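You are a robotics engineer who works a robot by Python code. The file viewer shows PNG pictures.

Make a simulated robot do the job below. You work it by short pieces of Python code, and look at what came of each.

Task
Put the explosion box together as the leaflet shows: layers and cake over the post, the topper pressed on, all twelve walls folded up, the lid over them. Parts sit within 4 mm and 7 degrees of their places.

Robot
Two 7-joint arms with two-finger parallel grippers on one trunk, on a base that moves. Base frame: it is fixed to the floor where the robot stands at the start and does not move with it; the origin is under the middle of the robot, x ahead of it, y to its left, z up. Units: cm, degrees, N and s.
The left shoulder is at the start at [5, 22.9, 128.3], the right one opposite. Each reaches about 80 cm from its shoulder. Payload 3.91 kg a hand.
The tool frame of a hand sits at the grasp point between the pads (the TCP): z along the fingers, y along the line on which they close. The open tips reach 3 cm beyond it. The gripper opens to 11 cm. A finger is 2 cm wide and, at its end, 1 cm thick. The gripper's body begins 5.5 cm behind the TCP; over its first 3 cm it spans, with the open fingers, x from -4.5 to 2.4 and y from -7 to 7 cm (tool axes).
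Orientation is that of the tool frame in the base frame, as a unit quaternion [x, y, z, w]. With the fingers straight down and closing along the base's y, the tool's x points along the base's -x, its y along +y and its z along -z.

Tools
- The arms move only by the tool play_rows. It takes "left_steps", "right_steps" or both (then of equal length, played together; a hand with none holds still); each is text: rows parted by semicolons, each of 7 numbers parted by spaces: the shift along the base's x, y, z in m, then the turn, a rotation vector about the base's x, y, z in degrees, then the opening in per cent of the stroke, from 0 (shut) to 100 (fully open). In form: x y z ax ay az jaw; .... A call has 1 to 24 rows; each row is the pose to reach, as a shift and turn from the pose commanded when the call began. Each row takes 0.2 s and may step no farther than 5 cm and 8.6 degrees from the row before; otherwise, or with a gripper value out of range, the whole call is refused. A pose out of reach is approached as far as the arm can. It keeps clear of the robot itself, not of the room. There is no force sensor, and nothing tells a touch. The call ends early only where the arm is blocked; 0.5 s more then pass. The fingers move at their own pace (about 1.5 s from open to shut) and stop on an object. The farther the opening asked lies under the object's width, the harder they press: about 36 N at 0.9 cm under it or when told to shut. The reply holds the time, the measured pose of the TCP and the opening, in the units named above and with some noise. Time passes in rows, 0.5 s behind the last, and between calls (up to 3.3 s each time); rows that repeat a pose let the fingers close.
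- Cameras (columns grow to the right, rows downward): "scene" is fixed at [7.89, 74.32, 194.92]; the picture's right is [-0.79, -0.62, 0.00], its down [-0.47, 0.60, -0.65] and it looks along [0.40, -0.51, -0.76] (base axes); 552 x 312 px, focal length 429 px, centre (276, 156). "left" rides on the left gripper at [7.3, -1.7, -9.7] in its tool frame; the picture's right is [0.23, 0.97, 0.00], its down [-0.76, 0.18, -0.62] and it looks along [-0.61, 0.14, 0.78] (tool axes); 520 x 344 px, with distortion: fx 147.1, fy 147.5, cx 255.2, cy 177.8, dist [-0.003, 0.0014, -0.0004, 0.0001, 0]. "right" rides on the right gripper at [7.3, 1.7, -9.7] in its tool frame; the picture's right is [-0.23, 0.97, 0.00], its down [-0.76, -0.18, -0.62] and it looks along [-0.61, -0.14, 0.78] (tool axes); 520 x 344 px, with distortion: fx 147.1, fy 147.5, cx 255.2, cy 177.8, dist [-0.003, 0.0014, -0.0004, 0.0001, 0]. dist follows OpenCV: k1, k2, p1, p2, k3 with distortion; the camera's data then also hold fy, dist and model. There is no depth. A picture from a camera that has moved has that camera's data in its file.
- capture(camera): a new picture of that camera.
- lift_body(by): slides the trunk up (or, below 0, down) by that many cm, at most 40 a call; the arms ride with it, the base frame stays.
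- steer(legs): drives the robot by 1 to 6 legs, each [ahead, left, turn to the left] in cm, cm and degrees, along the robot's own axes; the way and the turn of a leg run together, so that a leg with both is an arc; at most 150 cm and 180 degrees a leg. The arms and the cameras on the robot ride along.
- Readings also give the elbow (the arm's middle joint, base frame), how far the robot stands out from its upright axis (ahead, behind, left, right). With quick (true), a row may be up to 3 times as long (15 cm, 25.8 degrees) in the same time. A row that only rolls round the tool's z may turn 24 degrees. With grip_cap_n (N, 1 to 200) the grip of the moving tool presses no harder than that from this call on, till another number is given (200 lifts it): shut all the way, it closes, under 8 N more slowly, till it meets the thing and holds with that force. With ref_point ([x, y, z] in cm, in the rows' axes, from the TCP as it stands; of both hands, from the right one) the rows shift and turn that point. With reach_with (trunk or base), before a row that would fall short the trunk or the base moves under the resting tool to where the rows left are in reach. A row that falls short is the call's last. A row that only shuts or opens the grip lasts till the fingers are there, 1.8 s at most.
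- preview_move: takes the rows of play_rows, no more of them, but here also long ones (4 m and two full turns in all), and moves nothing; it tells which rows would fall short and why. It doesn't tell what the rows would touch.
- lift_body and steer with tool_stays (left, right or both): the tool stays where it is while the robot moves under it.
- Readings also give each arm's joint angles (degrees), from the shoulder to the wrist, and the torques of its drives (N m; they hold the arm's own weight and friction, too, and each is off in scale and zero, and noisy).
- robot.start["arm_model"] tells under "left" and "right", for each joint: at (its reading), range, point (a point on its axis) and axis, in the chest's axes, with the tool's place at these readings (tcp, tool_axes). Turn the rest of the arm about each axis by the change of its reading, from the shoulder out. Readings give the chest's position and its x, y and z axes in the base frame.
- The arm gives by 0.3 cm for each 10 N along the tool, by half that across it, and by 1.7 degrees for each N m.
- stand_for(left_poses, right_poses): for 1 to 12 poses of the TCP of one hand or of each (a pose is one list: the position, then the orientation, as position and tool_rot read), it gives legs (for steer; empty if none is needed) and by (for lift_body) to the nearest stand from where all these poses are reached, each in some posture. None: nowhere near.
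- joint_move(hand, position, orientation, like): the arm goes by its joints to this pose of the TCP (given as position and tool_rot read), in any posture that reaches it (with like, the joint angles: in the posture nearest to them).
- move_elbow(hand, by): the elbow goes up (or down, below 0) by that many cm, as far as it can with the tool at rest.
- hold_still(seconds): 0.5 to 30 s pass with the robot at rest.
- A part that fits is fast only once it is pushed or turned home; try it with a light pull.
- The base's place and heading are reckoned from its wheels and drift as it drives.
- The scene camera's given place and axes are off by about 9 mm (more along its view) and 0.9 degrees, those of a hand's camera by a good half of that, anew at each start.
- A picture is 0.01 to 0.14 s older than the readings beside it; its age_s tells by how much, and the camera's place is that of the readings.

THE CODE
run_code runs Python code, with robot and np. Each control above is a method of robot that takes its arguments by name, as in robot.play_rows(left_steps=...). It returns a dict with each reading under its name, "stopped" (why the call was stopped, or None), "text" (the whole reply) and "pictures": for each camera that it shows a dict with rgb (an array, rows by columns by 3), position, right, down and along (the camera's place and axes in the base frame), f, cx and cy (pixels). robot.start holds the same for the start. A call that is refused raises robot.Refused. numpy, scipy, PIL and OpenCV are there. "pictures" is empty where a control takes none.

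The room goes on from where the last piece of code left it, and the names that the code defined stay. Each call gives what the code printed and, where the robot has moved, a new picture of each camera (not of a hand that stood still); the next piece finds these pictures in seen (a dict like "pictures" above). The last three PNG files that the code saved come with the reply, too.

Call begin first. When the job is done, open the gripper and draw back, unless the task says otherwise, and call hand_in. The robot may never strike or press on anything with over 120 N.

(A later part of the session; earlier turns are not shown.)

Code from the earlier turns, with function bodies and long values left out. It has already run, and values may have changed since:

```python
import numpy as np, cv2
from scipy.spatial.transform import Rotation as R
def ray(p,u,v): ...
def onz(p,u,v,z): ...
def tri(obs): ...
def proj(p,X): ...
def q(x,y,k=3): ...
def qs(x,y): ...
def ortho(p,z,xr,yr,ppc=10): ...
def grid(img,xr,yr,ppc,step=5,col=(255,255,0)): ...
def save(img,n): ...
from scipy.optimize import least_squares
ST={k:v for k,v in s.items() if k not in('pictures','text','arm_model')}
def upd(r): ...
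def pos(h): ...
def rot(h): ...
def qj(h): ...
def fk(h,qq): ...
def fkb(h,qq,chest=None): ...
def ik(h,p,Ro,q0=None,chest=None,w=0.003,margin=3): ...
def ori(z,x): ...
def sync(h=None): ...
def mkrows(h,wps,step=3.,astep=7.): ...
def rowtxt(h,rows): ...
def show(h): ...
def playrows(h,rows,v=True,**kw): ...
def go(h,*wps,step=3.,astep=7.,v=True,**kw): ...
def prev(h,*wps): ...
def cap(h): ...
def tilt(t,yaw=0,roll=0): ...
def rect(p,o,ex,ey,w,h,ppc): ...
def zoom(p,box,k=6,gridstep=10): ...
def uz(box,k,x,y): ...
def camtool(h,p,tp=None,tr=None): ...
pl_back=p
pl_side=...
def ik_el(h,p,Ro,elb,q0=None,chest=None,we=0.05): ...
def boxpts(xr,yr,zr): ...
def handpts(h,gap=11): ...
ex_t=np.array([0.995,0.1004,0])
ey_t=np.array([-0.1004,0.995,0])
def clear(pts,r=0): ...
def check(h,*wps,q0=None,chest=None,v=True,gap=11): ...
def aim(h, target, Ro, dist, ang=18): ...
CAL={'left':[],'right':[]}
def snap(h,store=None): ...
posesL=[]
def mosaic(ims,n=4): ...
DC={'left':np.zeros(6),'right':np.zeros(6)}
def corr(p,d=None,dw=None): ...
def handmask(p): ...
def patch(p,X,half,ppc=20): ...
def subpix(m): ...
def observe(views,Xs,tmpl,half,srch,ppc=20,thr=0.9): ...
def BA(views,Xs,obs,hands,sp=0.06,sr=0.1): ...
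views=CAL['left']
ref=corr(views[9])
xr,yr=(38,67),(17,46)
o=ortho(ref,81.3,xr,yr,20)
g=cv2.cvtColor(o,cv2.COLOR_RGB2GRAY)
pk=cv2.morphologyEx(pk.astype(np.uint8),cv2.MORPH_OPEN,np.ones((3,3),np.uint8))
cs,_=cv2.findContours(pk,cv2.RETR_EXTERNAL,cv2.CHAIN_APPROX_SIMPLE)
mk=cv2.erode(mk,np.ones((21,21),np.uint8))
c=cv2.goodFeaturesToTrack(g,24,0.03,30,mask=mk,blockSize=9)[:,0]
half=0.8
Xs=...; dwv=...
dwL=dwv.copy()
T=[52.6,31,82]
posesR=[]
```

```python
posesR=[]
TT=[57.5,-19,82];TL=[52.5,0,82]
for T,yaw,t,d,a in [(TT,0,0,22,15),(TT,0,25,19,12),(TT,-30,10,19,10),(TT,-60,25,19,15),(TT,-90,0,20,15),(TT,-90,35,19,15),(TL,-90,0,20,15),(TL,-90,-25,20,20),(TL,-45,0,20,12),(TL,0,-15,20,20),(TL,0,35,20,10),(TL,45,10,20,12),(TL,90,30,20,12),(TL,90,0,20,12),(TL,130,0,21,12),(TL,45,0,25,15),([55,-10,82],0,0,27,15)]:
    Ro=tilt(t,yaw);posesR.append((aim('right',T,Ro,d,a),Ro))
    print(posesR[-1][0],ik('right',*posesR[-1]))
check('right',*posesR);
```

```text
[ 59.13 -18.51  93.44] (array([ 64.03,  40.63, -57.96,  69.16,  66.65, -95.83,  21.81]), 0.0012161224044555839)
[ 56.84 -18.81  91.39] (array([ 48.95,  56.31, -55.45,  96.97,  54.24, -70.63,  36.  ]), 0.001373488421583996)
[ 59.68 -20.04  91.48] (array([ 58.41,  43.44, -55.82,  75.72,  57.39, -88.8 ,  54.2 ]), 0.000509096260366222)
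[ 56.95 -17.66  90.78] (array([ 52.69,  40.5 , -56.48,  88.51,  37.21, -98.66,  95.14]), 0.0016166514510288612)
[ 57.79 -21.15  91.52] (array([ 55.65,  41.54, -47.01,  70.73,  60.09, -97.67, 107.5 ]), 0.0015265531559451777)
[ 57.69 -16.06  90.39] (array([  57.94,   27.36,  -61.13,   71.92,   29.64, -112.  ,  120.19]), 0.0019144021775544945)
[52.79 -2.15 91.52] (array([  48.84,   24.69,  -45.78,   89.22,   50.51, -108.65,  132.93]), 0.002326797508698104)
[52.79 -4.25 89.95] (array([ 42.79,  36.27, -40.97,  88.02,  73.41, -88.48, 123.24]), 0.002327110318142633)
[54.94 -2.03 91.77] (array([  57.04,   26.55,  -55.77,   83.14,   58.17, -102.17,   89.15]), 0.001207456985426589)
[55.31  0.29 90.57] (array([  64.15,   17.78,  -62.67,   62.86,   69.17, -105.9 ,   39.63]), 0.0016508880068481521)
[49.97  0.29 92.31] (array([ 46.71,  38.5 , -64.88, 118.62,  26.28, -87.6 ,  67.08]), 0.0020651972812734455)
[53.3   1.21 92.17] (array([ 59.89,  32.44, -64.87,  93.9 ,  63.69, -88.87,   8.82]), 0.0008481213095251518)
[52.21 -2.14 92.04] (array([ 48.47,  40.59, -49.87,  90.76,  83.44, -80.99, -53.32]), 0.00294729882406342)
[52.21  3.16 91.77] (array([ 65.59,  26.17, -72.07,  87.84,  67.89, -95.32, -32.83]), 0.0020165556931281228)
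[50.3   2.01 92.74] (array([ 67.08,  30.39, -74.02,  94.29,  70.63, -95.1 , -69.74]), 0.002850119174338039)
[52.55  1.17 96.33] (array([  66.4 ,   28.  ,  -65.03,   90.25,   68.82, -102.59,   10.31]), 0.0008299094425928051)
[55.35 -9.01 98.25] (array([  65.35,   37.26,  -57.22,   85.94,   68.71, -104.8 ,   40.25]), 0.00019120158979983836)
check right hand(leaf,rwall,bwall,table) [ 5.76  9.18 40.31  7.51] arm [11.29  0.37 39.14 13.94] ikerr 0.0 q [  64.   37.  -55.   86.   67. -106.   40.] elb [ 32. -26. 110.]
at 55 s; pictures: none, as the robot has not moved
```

```python
pb=dict(pl_back);pb['hand']='left';pb=corr(pb)
for uv in[(374,200),(371,370)]:
    X=onz(pb,*q(*uv,2.5),0);print(X,(X-np.array([45.9,-37.4,0]))@ey_t)
for uv in[(346,200),(342,370)]:
    X=onz(pb,*q(*uv,2.5),8);print(X,(X-np.array([45.9,-37.4,0]))@ey_t)
ps=dict(pl_side);ps['hand']='left';ps=corr(ps)
for uv in[(295,140),(425,330)]:
    X=onz(ps,*q(*uv,2.5),0);print(X,(X-np.array([45.9,-37.4,0]))@ey_t)
for wp in posesR: check('right',wp)
```

```text
[ -6.99 -41.98   0.  ] 0.7567006045140505
[ 39.6  -36.44   0.  ] 1.5832101143955526
[ -1.92 -43.71   8.  ] -1.4812927249031573
[ 41.16 -39.05   8.  ] -1.1659289919706732
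[  2.52 -40.48   0.  ] 1.2891311768208367
[ 47.72 -36.4    0.  ] 0.8082078080883309
check right hand(leaf,rwall,bwall,table) [ 8.71 10.88 41.94 11.14] arm [13.51  5.2  42.11 24.05] ikerr 0.0 q [ 64.  41. -58.  69.  67. -96.  22.] elb [ 31. -28. 110.]
check right hand(leaf,rwall,bwall,table) [ 9.01 10.83 46.92  8.95] arm [20.58  0.34 48.5  22.77] ikerr 0.0 q [ 49.  56. -55.  97.  54. -71.  36.] elb [ 23. -34. 109.]
check right hand(leaf,rwall,bwall,table) [ 7.75  9.18 40.31  9.05] arm [14.56  4.42 44.4  22.74] ikerr 0.0 q [ 58.  43. -56.  76.  57. -89.  54.] elb [ 29. -29. 109.]
check right hand(leaf,rwall,bwall,table) [ 7.54 14.88 42.42  8.33] arm [17.19  4.67 47.06 20.6 ] ikerr 0.0 q [ 54.  41. -58.  89.  38. -98.  96.] elb [ 28. -28. 106.]
check right hand(leaf,rwall,bwall,table) [ 8.37 10.3  41.63  9.22] arm [13.8   4.84 43.72 21.79] ikerr 0.0 q [ 56.  42. -47.  71.  60. -97. 108.] elb [ 29. -29. 108.]
check right hand(leaf,rwall,bwall,table) [ 6.64 17.87 40.82  8.06] arm [12.12  5.55 42.21 20.14] ikerr 0.0 q [  58.   28.  -62.   72.   30. -112.  121.] elb [ 33. -22. 106.]
check right hand(leaf,rwall,bwall,table) [ 8.38 20.21 43.52  9.22] arm [18.6   6.07 46.46 17.59] ikerr 0.0 q [  52.   27.  -50.   89.   54. -106.  135.] elb [ 31. -22. 103.]
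check right hand(leaf,rwall,bwall,table) [ 7.6  19.15 42.83  7.51] arm [16.65  6.02 45.34 16.5 ] ikerr 0.0 q [ 43.  37. -42.  88.  74. -88. 123.] elb [ 27. -26. 102.]
check right hand(leaf,rwall,bwall,table) [ 7.73 20.98 41.55  9.47] arm [16.79  6.66 44.63 19.9 ] ikerr 0.0 q [  58.   27.  -57.   83.   59. -102.   89.] elb [ 33. -22. 106.]
check right hand(leaf,rwall,bwall,table) [ 9.51 22.4  40.94  8.11] arm [11.29  7.81 39.14 22.01] ikerr 0.0 q [  64.   18.  -63.   63.   69. -106.   40.] elb [ 36. -17. 108.]
check right hand(leaf,rwall,bwall,table) [14.65 22.56 48.36  9.98] arm [22.86  5.16 50.03 17.9 ] ikerr 0.0 q [ 48.  39. -66. 119.  27. -87.  68.] elb [ 27. -27. 104.]
check right hand(leaf,rwall,bwall,table) [ 9.08 22.12 44.32  9.74] arm [20.23  6.18 46.96 21.27] ikerr 0.0 q [ 60.  32. -65.  94.  64. -89.   9.] elb [ 32. -24. 107.]
check right hand(leaf,rwall,bwall,table) [ 9.12 19.82 45.02  9.64] arm [18.04  4.02 47.31 19.96] ikerr 0.0 q [ 51.  42. -54.  91.  86. -79. -53.] elb [ 28. -29. 106.]
check right hand(leaf,rwall,bwall,table) [ 9.11 21.25 43.61  9.47] arm [19.33  6.09 46.46 22.91] ikerr 0.0 q [ 66.  26. -72.  88.  68. -95. -33.] elb [ 34. -21. 109.]
check right hand(leaf,rwall,bwall,table) [10.59 20.8  44.38 10.44] arm [20.1   5.8  46.6  23.85] ikerr 0.0 q [ 67.  30. -74.  94.  71. -95. -70.] elb [ 34. -23. 110.]
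check right hand(leaf,rwall,bwall,table) [11.83 22.17 43.89 14.03] arm [20.21  6.5  46.48 23.65] ikerr 0.0 q [  66.   28.  -65.   90.   69. -103.   10.] elb [ 34. -22. 109.]
check right hand(leaf,rwall,bwall,table) [13.82 20.71 44.75 15.95] arm [19.23  6.81 44.93 24.49] ikerr 0.0 q [  65.   37.  -57.   86.   69. -105.   40.] elb [ 32. -26. 110.]
at 55 s; pictures: none, as the robot has not moved
```

```python
del posesR[1]
for wp in posesR:
    go('right',wp,v=False);p=snap('right',CAL['right'])
    print(pos('right')-wp[0],camtool('right',p)[0],qj('right'),ST['right_elbow'])
    if ST['right_elbow'][1]<-31: print('elbow!');break
xr,yr=(42,72),(-35,10)
save(mosaic([ortho(p,82,xr,yr,8) for p in CAL['right']],4),'a.png')
```

```text
[-0.02  0.26 -0.04] [ 7.23  1.6  -9.88] [ 63.7  40.  -57.2  68.7  66.  -96.2  21.4] [30.8, -27.63, 110.27]
[ 0.13 -0.    0.15] [ 7.17  1.74 -9.77] [ 57.8  42.7 -54.3  75.1  56.1 -89.4  53.7] [28.71, -29.0, 108.23]
[-0.02 -0.03 -0.07] [ 7.33  1.79 -9.73] [ 53.7  40.8 -58.3  88.2  38.  -98.   96.1] [28.47, -27.5, 106.35]
[-0.   -0.12 -0.02] [ 7.37  1.68 -9.64] [ 54.   40.2 -43.3  70.4  57.6 -99.1 106.3] [28.73, -27.75, 106.85]
[0.12 0.13 0.01] [ 7.31  1.69 -9.84] [  59.1   27.2  -62.9   71.1   30.8 -111.6  120.9] [32.69, -21.57, 106.08]
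[-0.05 -0.    0.09] [ 7.33  1.78 -9.8 ] [  53.2   27.8  -52.7   89.1   56.8 -104.8  136. ] [31.29, -21.82, 104.07]
[ 0.08 -0.02  0.07] [ 7.23  1.72 -9.73] [ 42.2  35.6 -39.7  87.9  72.6 -89.2 122.7] [26.4, -26.13, 101.77]
[-0.02 -0.11  0.07] [ 7.27  1.79 -9.75] [  58.4   26.9  -57.7   82.4   59.7 -101.2   89.3] [32.49, -21.76, 106.16]
[0.03 0.1  0.1 ] [ 7.36  1.58 -9.74] [  65.    17.7  -64.    62.    70.4 -105.4   39.4] [35.37, -16.71, 108.26]
[-0.01  0.03  0.19] [ 7.16  1.62 -9.71] [ 51.3  39.9 -70.2 118.4  28.1 -85.6  70.5] [28.16, -27.36, 105.04]
[-0.01  0.05  0.12] [ 7.19  1.5  -9.6 ] [ 64.1  33.8 -70.9  93.6  67.  -85.   10.4] [32.55, -24.56, 109.24]
[ 0.18 -0.03 -0.03] [ 7.26  1.7  -9.72] [ 57.3  44.7 -63.7  90.2  91.2 -73.  -53.3] [28.22, -29.41, 108.15]
[-0.06  0.05  0.15] [ 7.36  1.5  -9.75] [ 70.5  27.3 -78.8  88.   72.4 -91.2 -31.2] [35.03, -21.45, 111.03]
[ 0.17  0.05 -0.05] [ 7.38  1.78 -9.92] [ 71.9  31.4 -80.6  94.1  74.4 -90.5 -68.8] [34.12, -23.37, 111.97]
[ 0.01 -0.01  0.18] [ 7.23  1.62 -9.76] [ 71.6  29.7 -72.8  90.   73.7 -97.7  12.1] [34.43, -22.78, 111.85]
[0.26 0.   0.12] [ 7.34  1.58 -9.69] [  70.4   39.3  -65.6   85.2   73.8 -100.    41.5] [32.18, -27.22, 112.91]
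at 83 s; pictures: scene, right, a.png
```

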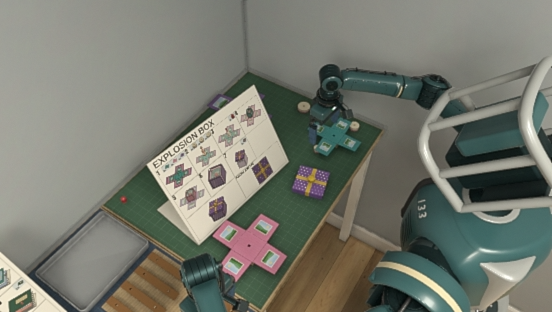

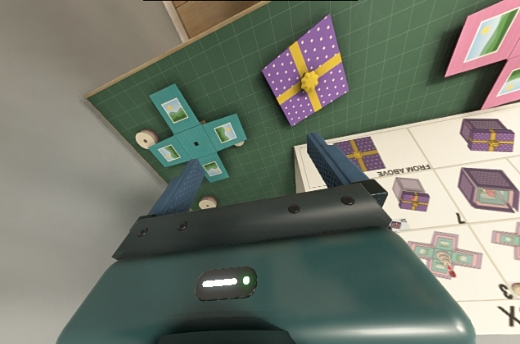

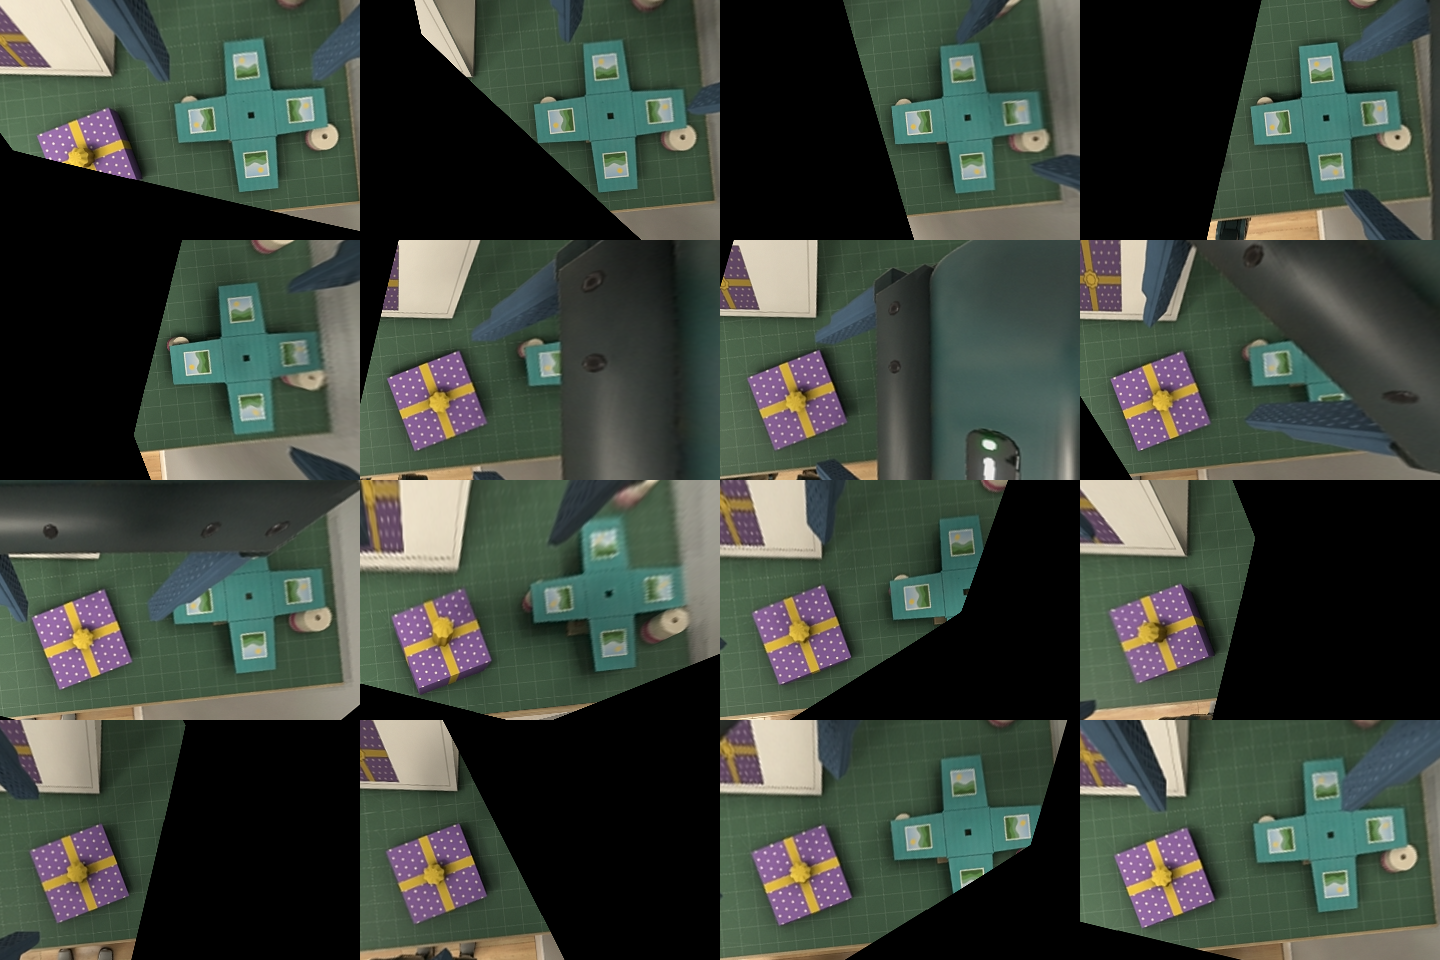

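```python
def avgcam(p):
    # average the camera's stated place with the one from the TCP reading
    if 'avg' in p: return p
    sg=-1 if p['hand']=='left' else 1
    a=p['tcp']+p['rot'].apply([7.3,1.7*sg,-9.7])
    n=dict(p);n['position']=0.55*np.array(p['position'])+0.45*a;n['avg']=1;return n
VR=[avgcam(p) for p in CAL['right']];VL=[avgcam(p) for p in CAL['left']]
def feats(p,z,xr,yr,maskf,n,md=25,qual=0.03):
    o=ortho(p,z,xr,yr,20);g=cv2.cvtColor(o,cv2.COLOR_RGB2GRAY)
    xs=xr[1]-np.arange(o.shape[0])/20;ys=yr[1]-np.arange(o.shape[1])/20;Y,X=np.meshgrid(ys,xs)
    c=cv2.goodFeaturesToTrack(g,n,qual,md,mask=maskf(X,Y).astype(np.uint8),blockSize=9)[:,0]
    return np.array([[xr[1]-r/20,yr[1]-cc/20,z] for cc,r in c])
def loc(X,Y,c,a):
    a=np.radians(a);return (X-c[0])*np.cos(a)+(Y-c[1])*np.sin(a),-(X-c[0])*np.sin(a)+(Y-c[1])*np.cos(a)
def mteal(X,Y):
    u,v=loc(X,Y,(57.5,-21.4),6);return ((abs(u)<8.3)&(abs(v)<2))|((abs(v)<8.3)&(abs(u)<2))
def mlid(X,Y):
    u,v=loc(X,Y,(52.3,-0.1),22);return (abs(u)<4)&(abs(v)<4)&(np.hypot(u,v)>2.8)
Xt=feats(corr(VR[1]),82,(45,70),(-33,-10),mteal,16);Xl=feats(corr(VR[5]),82,(44,60),(-8,8),mlid,12)
Xs=np.vstack([Xt,Xl]);refi=[1]*len(Xt)+[5]*len(Xl)
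dwv=np.zeros((len(VR),6))
for it in range(3):
    vs=[corr(p,None,dwv[i]) for i,p in enumerate(VR)]
    hf=1.1 if it==0 else 0.8
    tm=[patch(vs[refi[k]],X,hf) for k,X in enumerate(Xs)]
    obs=observe(vs,Xs,tm,hf,0.6 if it==0 else 0.3)
    d,dwv,Xs=BA(VR,Xs,obs,['right'],0.05,0.08);DC['right']=d['right'];print(d)
print(Xs)
XsR=Xs.copy();dwR=dwv.copy()
```

```text
px rms 0.32560080215189685 n 191 dw rms [0.14 0.19 0.11 0.11 0.06 0.33] sd [0.04 0.07 0.06 0.12 0.12 0.12]
{'right': array([ 0.21, -0.06, -0.13, -0.22, -0.69,  1.1 ])}
px rms 0.30277571823445387 n 201 dw rms [0.14 0.19 0.11 0.11 0.06 0.32] sd [0.04 0.07 0.06 0.11 0.12 0.11]
{'right': array([ 0.2 , -0.03, -0.13, -0.16, -0.65,  1.06])}
px rms 0.2895305479438673 n 200 dw rms [0.14 0.19 0.11 0.1  0.06 0.32] sd [0.04 0.07 0.06 0.11 0.12 0.11]
{'right': array([ 0.21, -0.  , -0.14, -0.14, -0.64,  1.04])}
[[ 55.85 -16.34  81.84]
 [ 52.6  -20.09  81.84]
 [ 52.81 -22.73  81.85]
 [ 55.55 -13.52  81.82]
 [ 58.29 -16.    81.87]
 [ 49.74 -20.32  81.8 ]
 [ 58.24 -13.33  81.84]
 [ 49.95 -23.05  81.82]
 [ 62.37 -19.44  81.89]
 [ 57.31 -21.32  81.85]
 [ 62.61 -21.84  81.88]
 [ 59.08 -25.85  81.85]
 [ 56.79 -26.02  81.82]
 [ 65.06 -19.05  81.9 ]
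 [ 56.86 -28.78  81.82]
 [ 51.23 -20.39  81.83]
 [ 53.63   4.4   82.5 ]
 [ 54.4    2.42  82.5 ]
 [ 51.71   3.62  82.5 ]
 [ 55.71  -1.43  82.45]
 [ 48.53   1.47  82.51]
 [ 49.76   2.92  82.49]
 [ 55.14   0.49  82.51]
 [ 51.97  -2.98  82.47]
 [ 50.09  -2.54  82.48]
 [ 54.76  -3.03  82.48]
 [ 50.79  -4.47  82.47]]
at 83 s; pictures: none, as the robot has not moved
```

```python
for i,p in enumerate(VR):
    m=obs[:,0]==i;e=proj(corr(p,None,dwv[i]),Xs[obs[m,1].astype(int)])-obs[m,2:]
    print(i,dwv[i],m.sum(),np.abs(e).max(1).round(1),p['age_s'])
```

```text
0 [-0.05  0.07  0.04  0.26  0.07 -0.07] 17 [0.1 0.1 0.1 0.2 0.  0.2 0.1 0.2 0.1 0.1 0.2 0.1 0.1 0.2 0.2 0.  0.5] 0.024
1 [-0.05  0.08  0.01  0.06  0.04  0.02] 16 [0.  0.1 0.  0.  0.  0.1 0.  0.1 0.  0.1 0.1 0.1 0.1 0.1 0.2 0.1] 0.045
2 [ 0.03  0.02  0.05 -0.01 -0.02 -0.01] 16 [0.1 0.1 0.1 0.1 0.1 0.1 0.1 0.2 0.  0.1 0.2 0.2 0.1 0.1 0.2 0.1] 0.05
3 [ 0.11 -0.13  0.06 -0.11 -0.11 -0.05] 16 [0.1 0.  0.1 0.2 0.  0.1 0.1 0.1 0.3 0.1 0.1 0.2 0.1 0.4 0.1 0.1] 0.04
4 [ 0.11 -0.11  0.01  0.   -0.04  0.03] 15 [0.1 0.  0.1 0.1 0.1 0.2 0.1 0.  0.1 0.  0.2 0.1 0.1 0.2 0.3] 0.028
5 [-0.25 -0.18  0.02 -0.08  0.1   0.05] 11 [0.2 0.1 0.1 0.3 0.2 0.2 0.1 0.2 0.1 0.2 0.1] 0.05
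6 [-0.31 -0.04 -0.   -0.03  0.1   0.02] 11 [0.1 0.  0.  0.4 0.1 0.1 0.1 0.1 0.1 0.  0. ] 0.021
7 [-0.1   0.09  0.01  0.06  0.07  0.03] 11 [0.  0.1 0.1 0.3 0.3 0.1 0.2 0.2 0.1 0.2 0. ] 0.028
8 [-0.25  0.2  -0.04  0.11 -0.    1.23] 21 [1.5 0.9 0.5 0.9 0.5 0.5 0.7 0.3 0.6 0.9 0.4 0.2 0.3 0.9 0.7 0.6 0.4 0.9 1.  0.7 1.3] 0.035
9 [-0.04  0.22  0.19 -0.17 -0.01 -0.01] 19 [0.5 0.2 0.7 0.2 0.2 0.2 0.4 0.1 0.1 0.2 0.1 0.5 0.1 0.  0.1 0.1 0.1 0.2 0.1] 0.042
10 [ 0.2  -0.16 -0.12  0.01 -0.02 -0.26] 8 [0.6 0.4 0.2 0.4 0.1 0.3 1.6 2.1] 0.049
11 [ 0.03 -0.12 -0.01 -0.06 -0.01 -0.02] 2 [0.6 0.3] 0.04
12 [ 0.06 -0.44 -0.   -0.1  -0.05 -0.02] 2 [0.2 0.1] 0.029
13 [ 0.04  0.38 -0.02  0.1  -0.04  0.03] 7 [0.1 0.  0.4 0.  0.1 0.2 0.2] 0.018
14 [ 0.02  0.02 -0.02  0.04  0.03  0.05] 11 [0.1 0.2 0.1 0.1 0.1 0.1 0.1 0.1 0.  0.1 0.2] 0.045
15 [ 0.1   0.04 -0.36  0.04 -0.06 -0.15] 17 [0.3 0.3 0.2 0.3 0.3 0.5 0.4 0.4 0.4 0.2 0.2 0.  0.2 0.2 0.3 0.8 1.4] 0.018
at 83 s; pictures: none, as the robot has not moved
```

```python
a=np.radians(22);Rl_=np.array([[np.cos(a),-np.sin(a)],[np.sin(a),np.cos(a)]])
Xl=np.array([[*(np.array([52.3,0])+Rl_@np.array(uv)),82.4] for uv in [(3.3,0.6),(3.3,-.6),(-3.3,.6),(-3.3,-.6),(.6,3.3),(-.6,3.3),(.6,-3.3),(-.6,-3.3)]])
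Xs=np.vstack([XsR[:len(Xt)],Xl]);refi=[1]*len(Xt)+[5]*len(Xl)
dwv=np.zeros((len(VR),6))
for it in range(4):
    vs=[corr(p,None,dwv[i]) for i,p in enumerate(VR)]
    hf=1.2 if it==0 else 1.0
    tm=[patch(vs[refi[k]],X,hf) for k,X in enumerate(Xs)]
    obs=observe(vs,Xs,tm,hf,0.9 if it<2 else 0.3,thr=0.88)
    d,dwv,Xs=BA(VR,Xs,obs,['right'],0.05,0.08);DC['right']=d['right'];print(d)
print(Xs)
XsR=Xs.copy();dwR=dwv.copy()
for i,p in enumerate(VR):
    m=obs[:,0]==i;e=proj(corr(p,None,dwv[i]),Xs[obs[m,1].astype(int)])-obs[m,2:]
    print(i,dwv[i],m.sum(),np.abs(e).max(1).round(1))
```

```text
px rms 0.05981905632542536 n 215 dw rms [0.04 0.03 0.03 0.02 0.03 0.03] sd [0.03 0.06 0.05 0.09 0.09 0.08]
{'right': array([ 0.35,  0.38, -0.56,  0.25,  0.27,  0.37])}
px rms 0.05618037519227857 n 225 dw rms [0.04 0.03 0.03 0.02 0.03 0.04] sd [0.03 0.05 0.04 0.09 0.08 0.08]
{'right': array([ 0.36,  0.37, -0.56,  0.22,  0.25,  0.37])}
px rms 0.0562068189083557 n 225 dw rms [0.04 0.03 0.03 0.02 0.03 0.04] sd [0.03 0.05 0.04 0.09 0.08 0.08]
{'right': array([ 0.36,  0.37, -0.56,  0.23,  0.25,  0.37])}
px rms 0.05606167929822252 n 225 dw rms [0.04 0.03 0.03 0.02 0.03 0.04] sd [0.03 0.05 0.04 0.09 0.08 0.08]
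{'right': array([ 0.36,  0.37, -0.56,  0.23,  0.25,  0.37])}
[[ 55.89 -16.09  82.07]
 [ 52.69 -19.93  82.09]
 [ 52.97 -22.6   82.08]
 [ 55.52 -13.26  82.04]
 [ 58.36 -15.71  82.07]
 [ 49.81 -20.22  82.07]
 [ 58.23 -13.02  82.04]
 [ 50.08 -22.96  82.08]
 [ 62.6  -19.11  82.08]
 [ 57.48 -21.07  82.09]
 [ 62.93 -21.51  82.05]
 [ 59.41 -25.61  82.07]
 [ 57.06 -25.79  82.06]
 [ 65.31 -18.69  82.07]
 [ 57.21 -28.56  82.04]
 [ 51.32 -20.26  82.09]
 [ 55.47   1.68  81.96]
 [ 55.98   0.51  81.96]
 [ 49.14  -1.03  81.96]
 [ 49.63  -2.19  81.95]
 [ 51.79   3.2   81.96]
 [ 50.63   2.71  81.95]
 [ 54.51  -3.24  81.96]
 [ 53.34  -3.72  81.96]]
0 [ 0.04 -0.02 -0.04 -0.03 -0.02 -0.02] 20 [0.1 0.  0.  0.1 0.  0.  0.  0.  0.1 0.  0.1 0.  0.  0.  0.1 0.  0.1 0.1 0.1 0.1]
1 [-0.01 -0.   -0.05  0.01  0.01  0.03] 16 [0.  0.  0.  0.1 0.1 0.  0.1 0.  0.  0.  0.1 0.1 0.1 0.1 0.1 0. ]
2 [-0.02 -0.01  0.01 -0.02  0.   -0.01] 16 [0.  0.1 0.  0.1 0.1 0.  0.1 0.1 0.  0.1 0.2 0.1 0.1 0.1 0.1 0. ]
3 [ 0.01  0.06  0.05  0.02 -0.01 -0.04] 16 [0.1 0.  0.1 0.2 0.  0.  0.1 0.  0.1 0.1 0.1 0.2 0.  0.1 0.1 0.1]
4 [ 0.01 -0.02 -0.01 -0.   -0.01  0.01] 16 [0.  0.  0.1 0.  0.  0.1 0.  0.  0.1 0.  0.  0.1 0.1 0.  0.  0.1]
5 [ 0.01  0.01  0.01 -0.   -0.01 -0.01] 9 [0.1 0.1 0.  0.  0.  0.1 0.1 0.  0. ]
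6 [-0.06  0.02  0.01  0.02  0.05  0.  ] 8 [0.1 0.  0.  0.  0.  0.  0.  0.1]
7 [ 0.08  0.06  0.02  0.03 -0.07  0.02] 10 [0.2 0.1 0.  0.  0.1 0.  0.1 0.1 0.1 0. ]
8 [ 0.06 -0.02 -0.01  0.02 -0.02 -0.03] 19 [0.1 0.1 0.  0.1 0.1 0.1 0.1 0.1 0.1 0.  0.  0.1 0.1 0.  0.  0.  0.  0.  0. ]
9 [ 0.02 -0.03  0.01  0.   -0.02 -0.07] 16 [0.1 0.1 0.1 0.1 0.  0.3 0.3 0.  0.1 0.1 0.  0.1 0.1 0.1 0.  0.1]
10 [-0.02 -0.    0.02 -0.01  0.01 -0.02] 14 [0.1 0.  0.  0.  0.1 0.  0.1 0.1 0.  0.  0.  0.  0.1 0. ]
11 [-0.03 -0.04 -0.01 -0.02  0.02  0.01] 7 [0.1 0.1 0.  0.  0.1 0.1 0.1]
12 [ 0.01  0.01  0.04  0.02 -0.01  0.  ] 8 [0.1 0.1 0.  0.  0.1 0.1 0.1 0.1]
13 [-0.05  0.   -0.01 -0.    0.04  0.02] 8 [0.1 0.1 0.1 0.  0.1 0.  0.  0. ]
14 [ 0.    0.01  0.01 -0.03  0.    0.09] 19 [0.  0.1 0.1 0.  0.  0.  0.  0.1 0.1 0.1 0.2 0.1 0.1 0.1 0.  0.1 0.1 0.  0. ]
15 [-0.04 -0.01 -0.04 -0.01  0.04  0.04] 23 [0.  0.1 0.  0.  0.  0.  0.1 0.  0.1 0.  0.1 0.1 0.1 0.1 0.  0.1 0.  0.  0.  0.1 0.1 0.1 0. ]
at 83 s; pictures: none, as the robot has not moved
```

```python
VRc=[corr(p,None,dwR[i]) for i,p in enumerate(VR)];VLc=[corr(p,None,dwL[i]) for i,p in enumerate(CAL['left'])]
def validmask(p,z,xr,yr,ppc):
    pp=dict(p);m=1-handmask(p);im=p['rgb'].astype(int)
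    fg={'left':[[(122,190),(183,130),(197,136),(197,200)],[(297,156),(314,158),(362,226),(305,226)]],'right':[[(142,222),(190,154),(208,165),(200,215)],[(303,128),(322,128),(375,185),(320,195)]]}[p['hand']]
    for f_ in fg: cv2.fillPoly(m,[np.array(f_)],0)
    m[:3]=0
    pp['rgb']=np.repeat(m[...,None]*255,3,2).astype(np.uint8);return ortho(pp,z,xr,yr,ppc)[...,0]>250
def fuse(vs,z,xr,yr,ppc):
    st=np.array([np.where(validmask(p,z,xr,yr,ppc)[...,None],ortho(p,z,xr,yr,ppc),np.nan) for p in vs],np.float32)
    import warnings
    with warnings.catch_warnings():
        warnings.simplefilter('ignore');return np.nan_to_num(np.nanmedian(st,0)).astype(np.uint8)
def sweep(vs,xr,yr,zs,ppc=12):
    out=[]
    for z in zs:
        ims=[];ms=[]
        for p in vs:
            g=cv2.cvtColor(ortho(p,z,xr,yr,ppc),cv2.COLOR_RGB2GRAY).astype(np.float32);m=validmask(p,z,xr,yr,ppc)
            if m.mean()<0.98: continue
            g=cv2.GaussianBlur(g,(0,0),1)-cv2.GaussianBlur(g,(0,0),4);ims.append(g/g.std())
        out.append((np.mean(ims,0)**2).mean())
    return np.array(out),len(ims)
zs=np.arange(79.0,80.6,0.1)
for vs,xr,yr in[(VRc,(48,54),(-15,-8)),(VRc,(50,58),(8,14)),(VLc,(42,47),(20,26)),(VLc,(57,62),(19,25))]:
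    o,n=sweep(vs,xr,yr,zs);print(n,zs[o.argmax()],o.round(2))
xr,yr=(45,70),(-35,-9);save(grid(fuse([VRc[i] for i in(0,1,2,3,4,15)],82.07,xr,yr,40),xr,yr,40,1),'a.png')
xr,yr=(40,65),(18,44);save(grid(fuse(VLc,82.03,xr,yr,40),xr,yr,40,1),'b.png')
xr,yr=(44,61),(-9,9);save(grid(fuse(VRc[5:],81.96,xr,yr,40),xr,yr,40,1),'c.png')
```

```text
6 79.99999999999994 [0.14 0.15 0.15 0.17 0.19 0.24 0.32 0.42 0.55 0.67 0.71 0.64 0.51 0.38 0.28 0.22]
5 79.99999999999994 [0.32 0.34 0.36 0.37 0.38 0.39 0.43 0.48 0.57 0.65 0.68 0.63 0.53 0.43 0.36 0.32]
4 79.99999999999994 [0.48 0.5  0.53 0.56 0.6  0.65 0.72 0.79 0.85 0.89 0.9  0.86 0.78 0.67 0.57 0.49]
2 80.49999999999991 [0.3  0.29 0.28 0.28 0.3  0.32 0.36 0.41 0.47 0.54 0.61 0.65 0.65 0.83 0.86 0.87]
at 83 s; pictures: a.png, b.png, c.png
```

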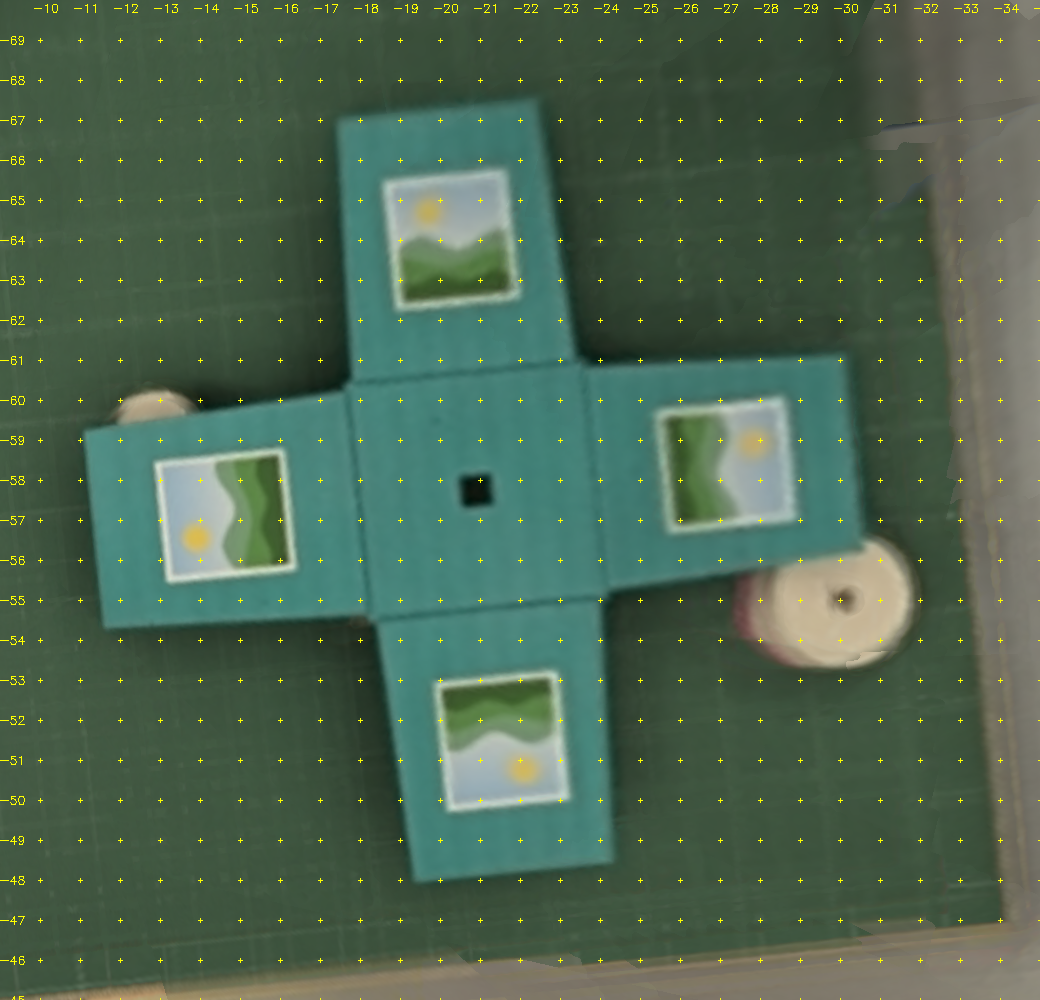

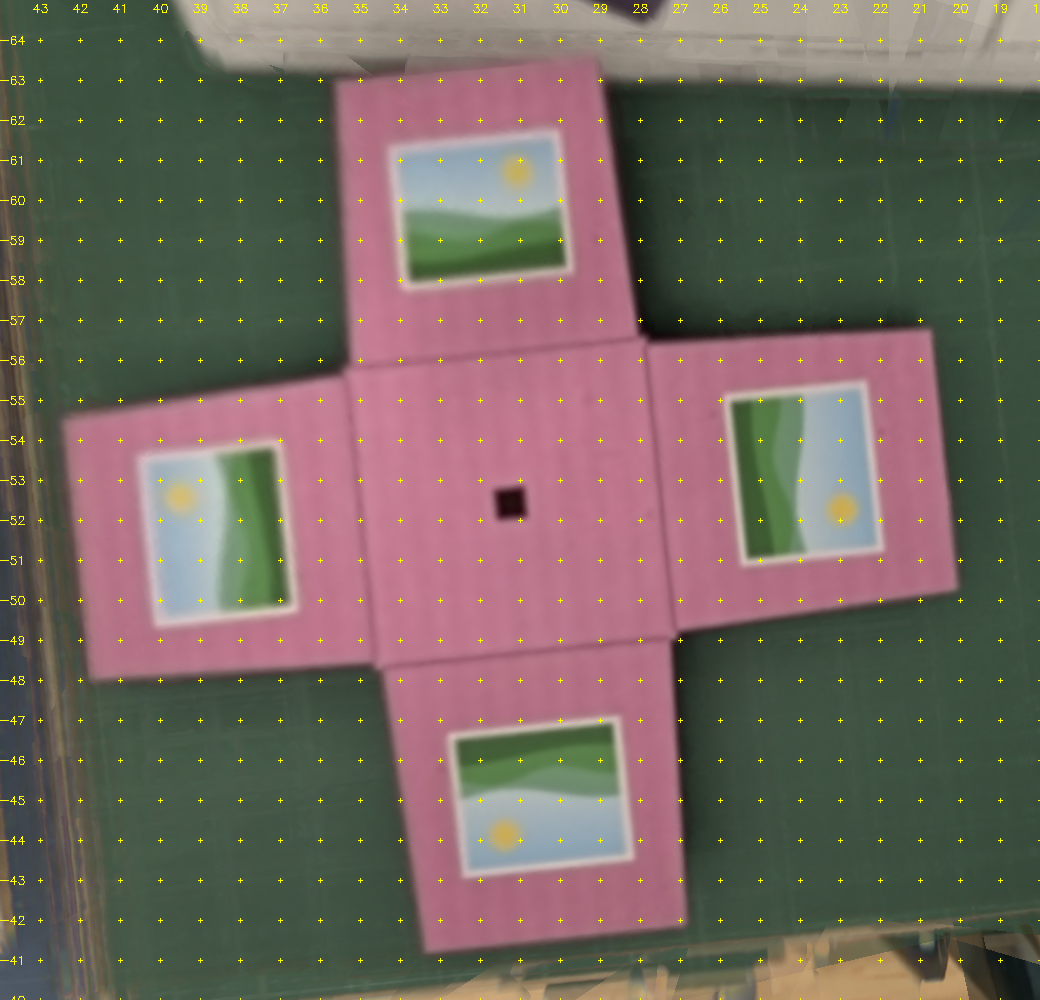

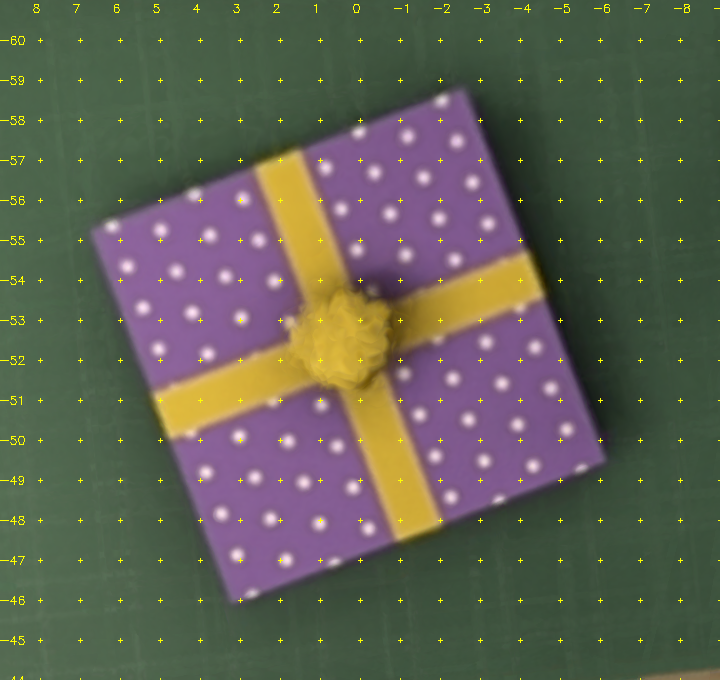

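```python
for P_,Ro in [([30,50,97],tilt(-35,60)),([30,48,97],tilt(-45,70)),([32,48,97],tilt(-30,50))]:
    check('left',(P_,Ro));prev('left',(P_,Ro))
```

```text
check left hand(leaf,rwall,bwall,table) [28.43 83.7  52.8  14.67] arm [33.11 88.11 52.04 27.76] ikerr 0.0 q [  75.   94.  -91.  114.  -61.   83. -106.] elb [  8.  68. 120.]
every row is in reach
check left hand(leaf,rwall,bwall,table) [28.23 82.2  52.27 14.79] arm [32.7  88.14 51.71 25.64] ikerr 0.0 q [  73.   95.  -93.  113.  -50.   78. -104.] elb [  7.  68. 120.]
every row is in reach
check left hand(leaf,rwall,bwall,table) [28.32 80.92 52.77 14.6 ] arm [32.93 87.4  51.99 28.66] ikerr 0.0 q [  76.   87.  -89.  115.  -67.   86. -105.] elb [ 11.  68. 119.]
every row is in reach
at 83 s; pictures: scene
```

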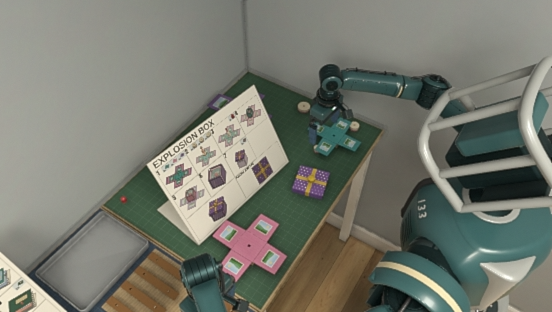

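```python
go('left',([30,48,97],tilt(-50,75)))
p=corr(snap('left'))
im=rect(p,[50,20,115],[-1,0,0],[0,0,-1],70,115,8)
for x in range(-20,51,10):
    cv2.line(im,((50-x)*8,0),((50-x)*8,im.shape[0]),(255,255,0),1);cv2.putText(im,str(x),((50-x)*8+2,12),0,0.5,(255,255,0),1)
for z in range(0,115,10): cv2.putText(im,str(z),(2,(115-z)*8),0,0.5,(255,255,0),1)
save(im,'a.png')
```

```text
left p [29.92 48.02 96.98] err [-0.08  0.02 -0.02] rerr [-0.08  0.16  0.32] gap 11.0 q [  67.5   96.4  -91.2  111.4  -43.7   74.6 -106.9] elb [6.24, 68.2, 120.96]
at 86 s; pictures: scene, left, a.png
```

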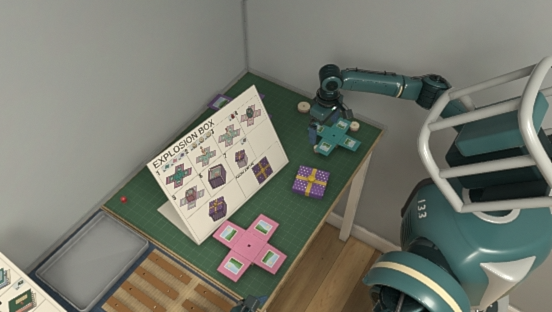

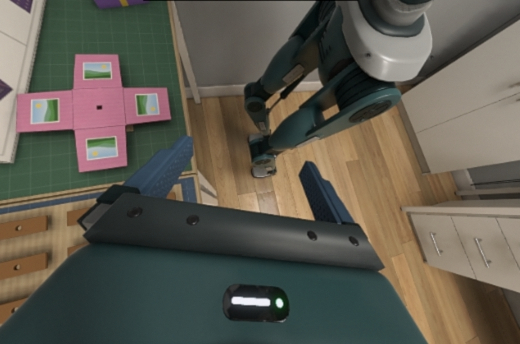

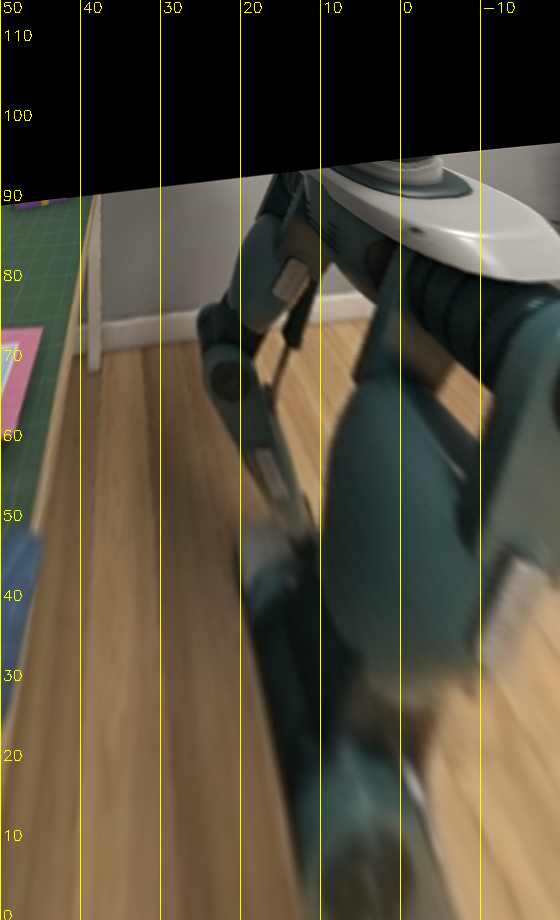

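```python
def clear(pts,r=0):
    pts=np.atleast_2d(pts)
    n=np.array([-0.893,0.018,0.45]);d1=(pts-np.array([63.8,-2.2,80]))@n
    dl=np.max(np.stack([d1,-3.0-pts[:,1],pts[:,1]-40,pts[:,2]-106.8,pts[:,0]-(85-(pts[:,2]-80)*0.2)]),0)
    dw=(pts-np.array([45.9,-37.0,0]))@ey_t+0.8
    db=-(pts-np.array([106.3,-31.6,0]))@ex_t+1.0
    dt=np.maximum(pts[:,2]-80,-(pts-np.array([45.9,-37.4,0]))@ex_t)
    return np.array([dl.min(),dw.min(),db.min(),dt.min()])-r
def look(h):
    return corr(avgcam(snap(h)))
def toolcam(p):
    # the picture with its camera given in the tool frame
    sg=-1 if p['hand']=='left' else 1
    raw=p['raw'];C=p['rot'].as_matrix().T@np.stack([raw['right'],raw['down'],raw['along']],1)
    C=CT.get(p['hand'],C)
    n={k:v for k,v in p.items() if k!='raw'};n['position']=np.array([7.3,1.7*sg,-9.7]);n['right'],n['down'],n['along']=C.T
    return corr(n)
CT={}
for h in CAL:
    CT[h]=R.from_matrix(np.array([p['rot'].as_matrix().T@np.stack([p['right'],p['down'],p['along']],1) for p in CAL[h]])).mean().as_matrix()
def overlay(p,box,k,segs,col=(255,0,0)):
    im=zoom(p,box,k)
    for sg in segs:
        uv=(proj(p,np.array(sg,float))-np.array(box[:2])+.5)*k-.5
        cv2.polylines(im,[np.round(uv*16).astype(np.int32)],False,col,1,cv2.LINE_AA,4)
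    return im
def fingersegs(gap):
    o=[]
    for sg in(-1,1):
        a,b=sg*gap/2,sg*(gap/2+1)
        o+=[[[1,a,3],[-1,a,3],[-1,b,3],[1,b,3],[1,a,3]],[[1,a,3],[1,a,-2]],[[-1,a,3],[-1,a,-2]],[[1,b,3],[1,b,0]]]
    return o
go('left',([36,48,100],tilt(0,10)))
pl=look('left')
go('right',([52.4,0.3,90],tilt(0,20.7)))
pr=look('right')
save(overlay(toolcam(pl),(140,110,350,220),6,fingersegs(11)),'a.png')
save(overlay(toolcam(pr),(150,110,360,220),6,fingersegs(11)),'b.png')
```

```text
left p [35.96 47.96 99.84] err [-0.04 -0.04 -0.16] rerr [ 0.11  0.01 -0.02] gap 11.0 q [  75.2   83.9  -77.6  128.5  -92.7   89.3 -125.5] elb [13.31, 67.71, 119.23]
right p [52.38  0.31 90.09] err [-0.02  0.01  0.09] rerr [-0.27  0.18 -0.19] gap 11.0 q [ 64.6  30.1 -73.5  87.8  68.  -92.3  33.7] elb [33.37, -23.01, 108.45]
at 91 s; pictures: scene, right, left, a.png, b.png
```

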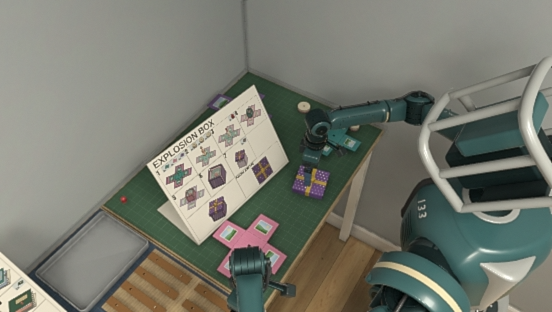

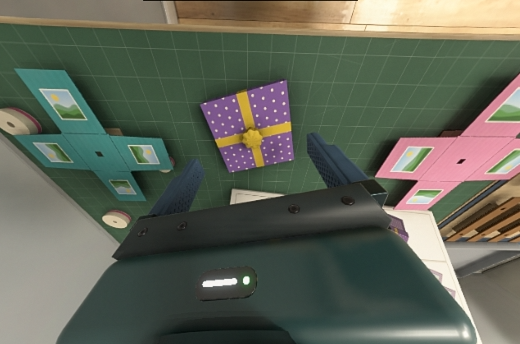

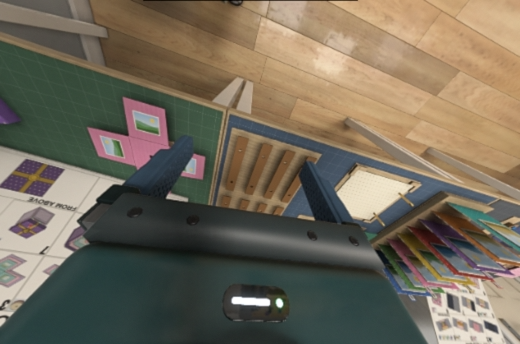

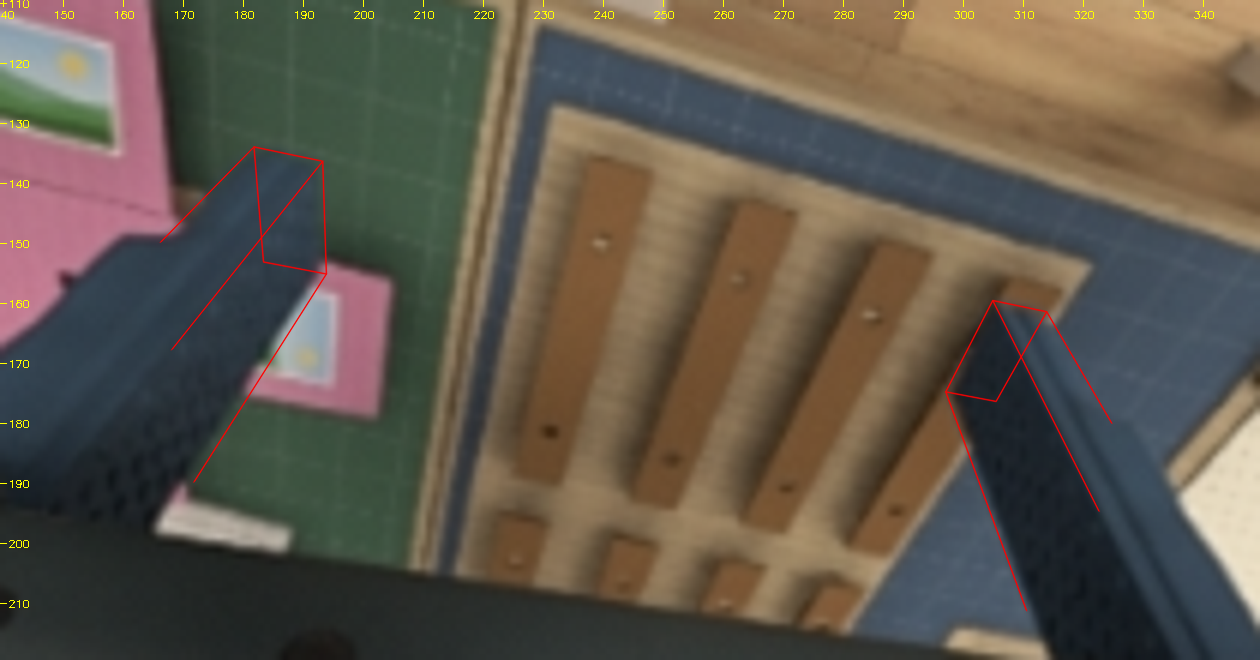

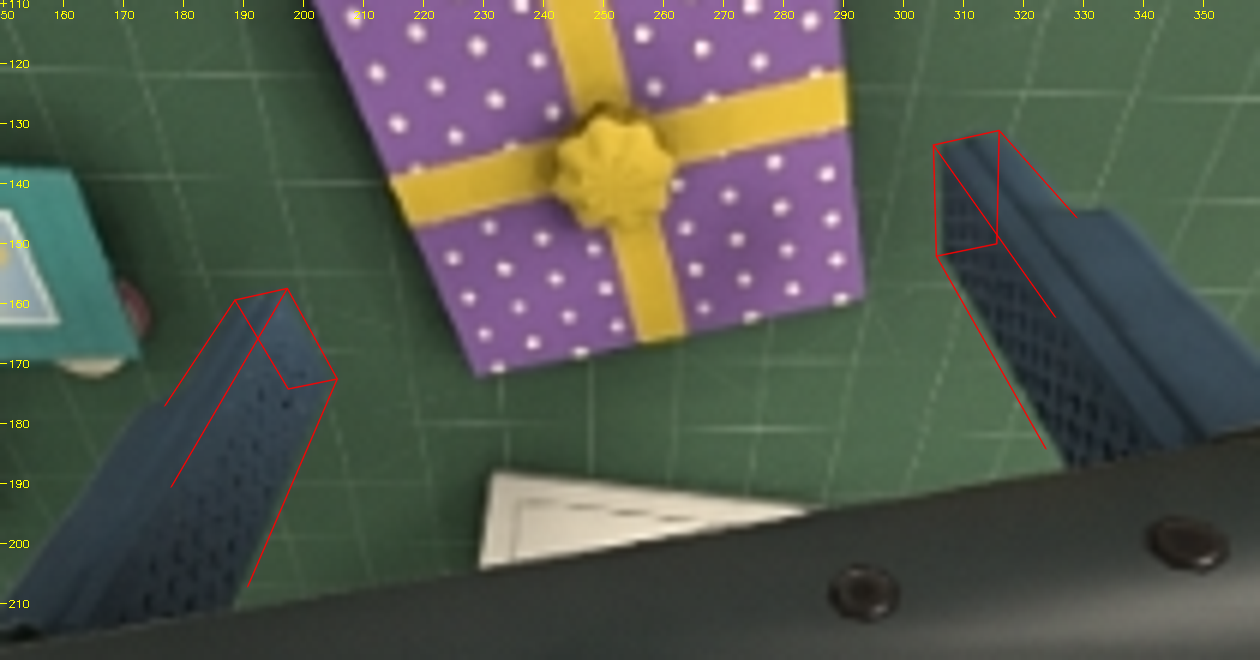

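```python
go('right',([52.4,0.3,86.5],None))
go('right',([52.4,0.3,83.7],None),step=1.0)
go('right',(None,None,80),grip_cap_n=8)
go('right',(None,None,0),(None,None,0))
pr=look('right')
go('right',([52.4,0.3,92],None),step=1.5)
```

```text
right p [52.61  0.16 86.63] err [ 0.21 -0.14  0.13] rerr [-0.27  0.18 -0.19] gap 11.0 q [ 61.6  29.2 -74.7  84.7  65.5 -88.5  32.1] elb [32.9, -22.18, 107.28]
right p [52.52  0.2  83.8 ] err [ 0.12 -0.1   0.1 ] rerr [-0.23 -0.04 -0.31] gap 11.0 q [ 59.2  28.2 -75.7  81.8  63.5 -85.3  31. ] elb [32.47, -21.91, 106.16]
right p [52.5   0.22 83.8 ] err [ 0.1  -0.08  0.1 ] rerr [-0.13  0.09  0.03] gap 10.01 q [ 59.2  28.2 -75.7  81.9  63.5 -85.3  30.6] elb [32.47, -21.91, 106.16]
right p [52.5   0.22 83.8 ] err [ 0.1  -0.08  0.1 ] rerr [-0.13  0.09  0.03] gap 10.01 q [ 59.2  28.2 -75.7  81.9  63.5 -85.3  30.6] elb [32.47, -21.91, 106.16]
right p [52.54  0.23 92.05] err [ 0.14 -0.07  0.05] rerr [-0.13  0.09  0.03] gap 10.01 q [ 66.2  30.4 -73.1  88.6  69.5 -93.8  33.6] elb [33.83, -23.01, 110.05]
at 96 s; pictures: scene, right
```

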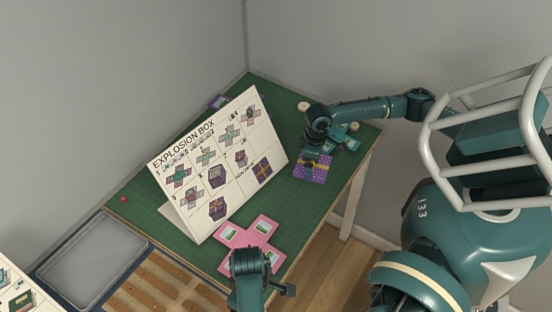

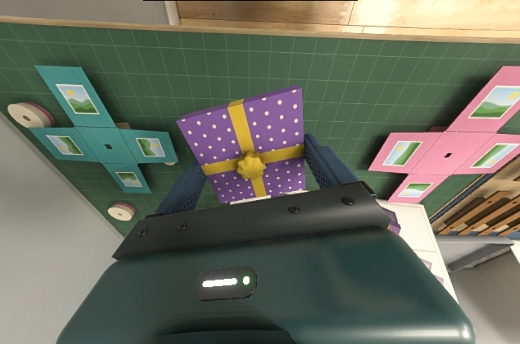

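```python
go('right',([52,-16,93],tilt(0,5.7)))
if ST['right_elbow'][1]>-32:
    r=upd(robot.steer(legs=[[18,3,0]]));print(r['stopped'],ST['robot x, y, heading'],ST['chest position'],ST['right_elbow']);sync();show('right')
    pr=look('right')
    xr,yr=(50,112),(-40,10)
    save(grid(ortho(pr,80,xr,yr,16),xr,yr,16),'a.png')
```

```text
right p [ 52.16 -16.09  93.06] err [ 0.16 -0.09  0.06] rerr [-0.12  0.11  0.14] gap 10.01 q [ 62.4  51.4 -66.   91.   73.4 -92.1  29.9] elb [26.6, -32.14, 111.59]
at 97 s; pictures: scene, right
```

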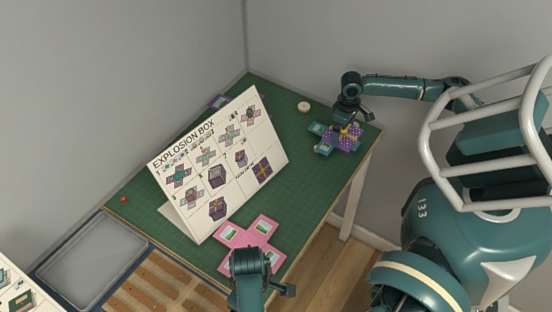

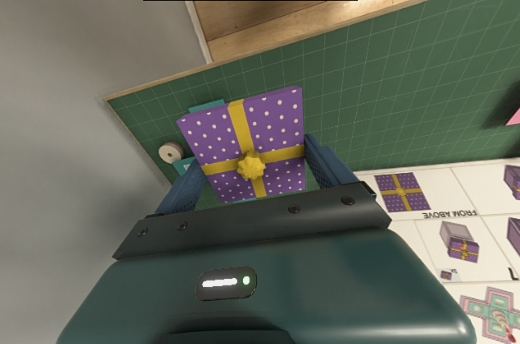

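```python
r=upd(robot.move_elbow(hand='right',by=-6));print(ST['right_elbow'],ST['stands out'],qj('right'));show('right')
if ST['right_elbow'][1]>-31.5:
    r=upd(robot.steer(legs=[[18,3,0]]));print(r['stopped'],ST['robot x, y, heading'],ST['chest position'],ST['right_elbow']);sync();show('right')
    pr=look('right')
    xr,yr=(50,112),(-40,10)
    save(grid(ortho(pr,80,xr,yr,16),xr,yr,16),'a.png')
```

```text
[26.1, -29.88, 106.11] [53.9, 29.5, 59.8, 51.2] [  48.7   45.   -43.8   91.2   61.8 -103.4   25.6]
right p [ 52.14 -16.12  93.06] err [ 0.14 -0.12  0.06] rerr [-0.12  0.11  0.03] gap 10.01 q [  48.7   45.   -43.8   91.2   61.8 -103.4   25.6] elb [26.1, -29.88, 106.11]
stopped in leg 1: the robot was blocked (the scanner: something stands in the base's way); the commanded pose is now the measured one [19.48, 16.64, 0.4] [19.23, 16.55, 120.07] [42.75, -26.84, 106.07]
right p [ 68.67 -13.19  93.1 ] err [0. 0. 0.] rerr [0. 0. 0.] gap 10.01 q [  48.8   45.   -44.    91.2   61.8 -103.3   25.6] elb [42.75, -26.84, 106.07]
at 104 s; pictures: scene, right, left, a.png
```

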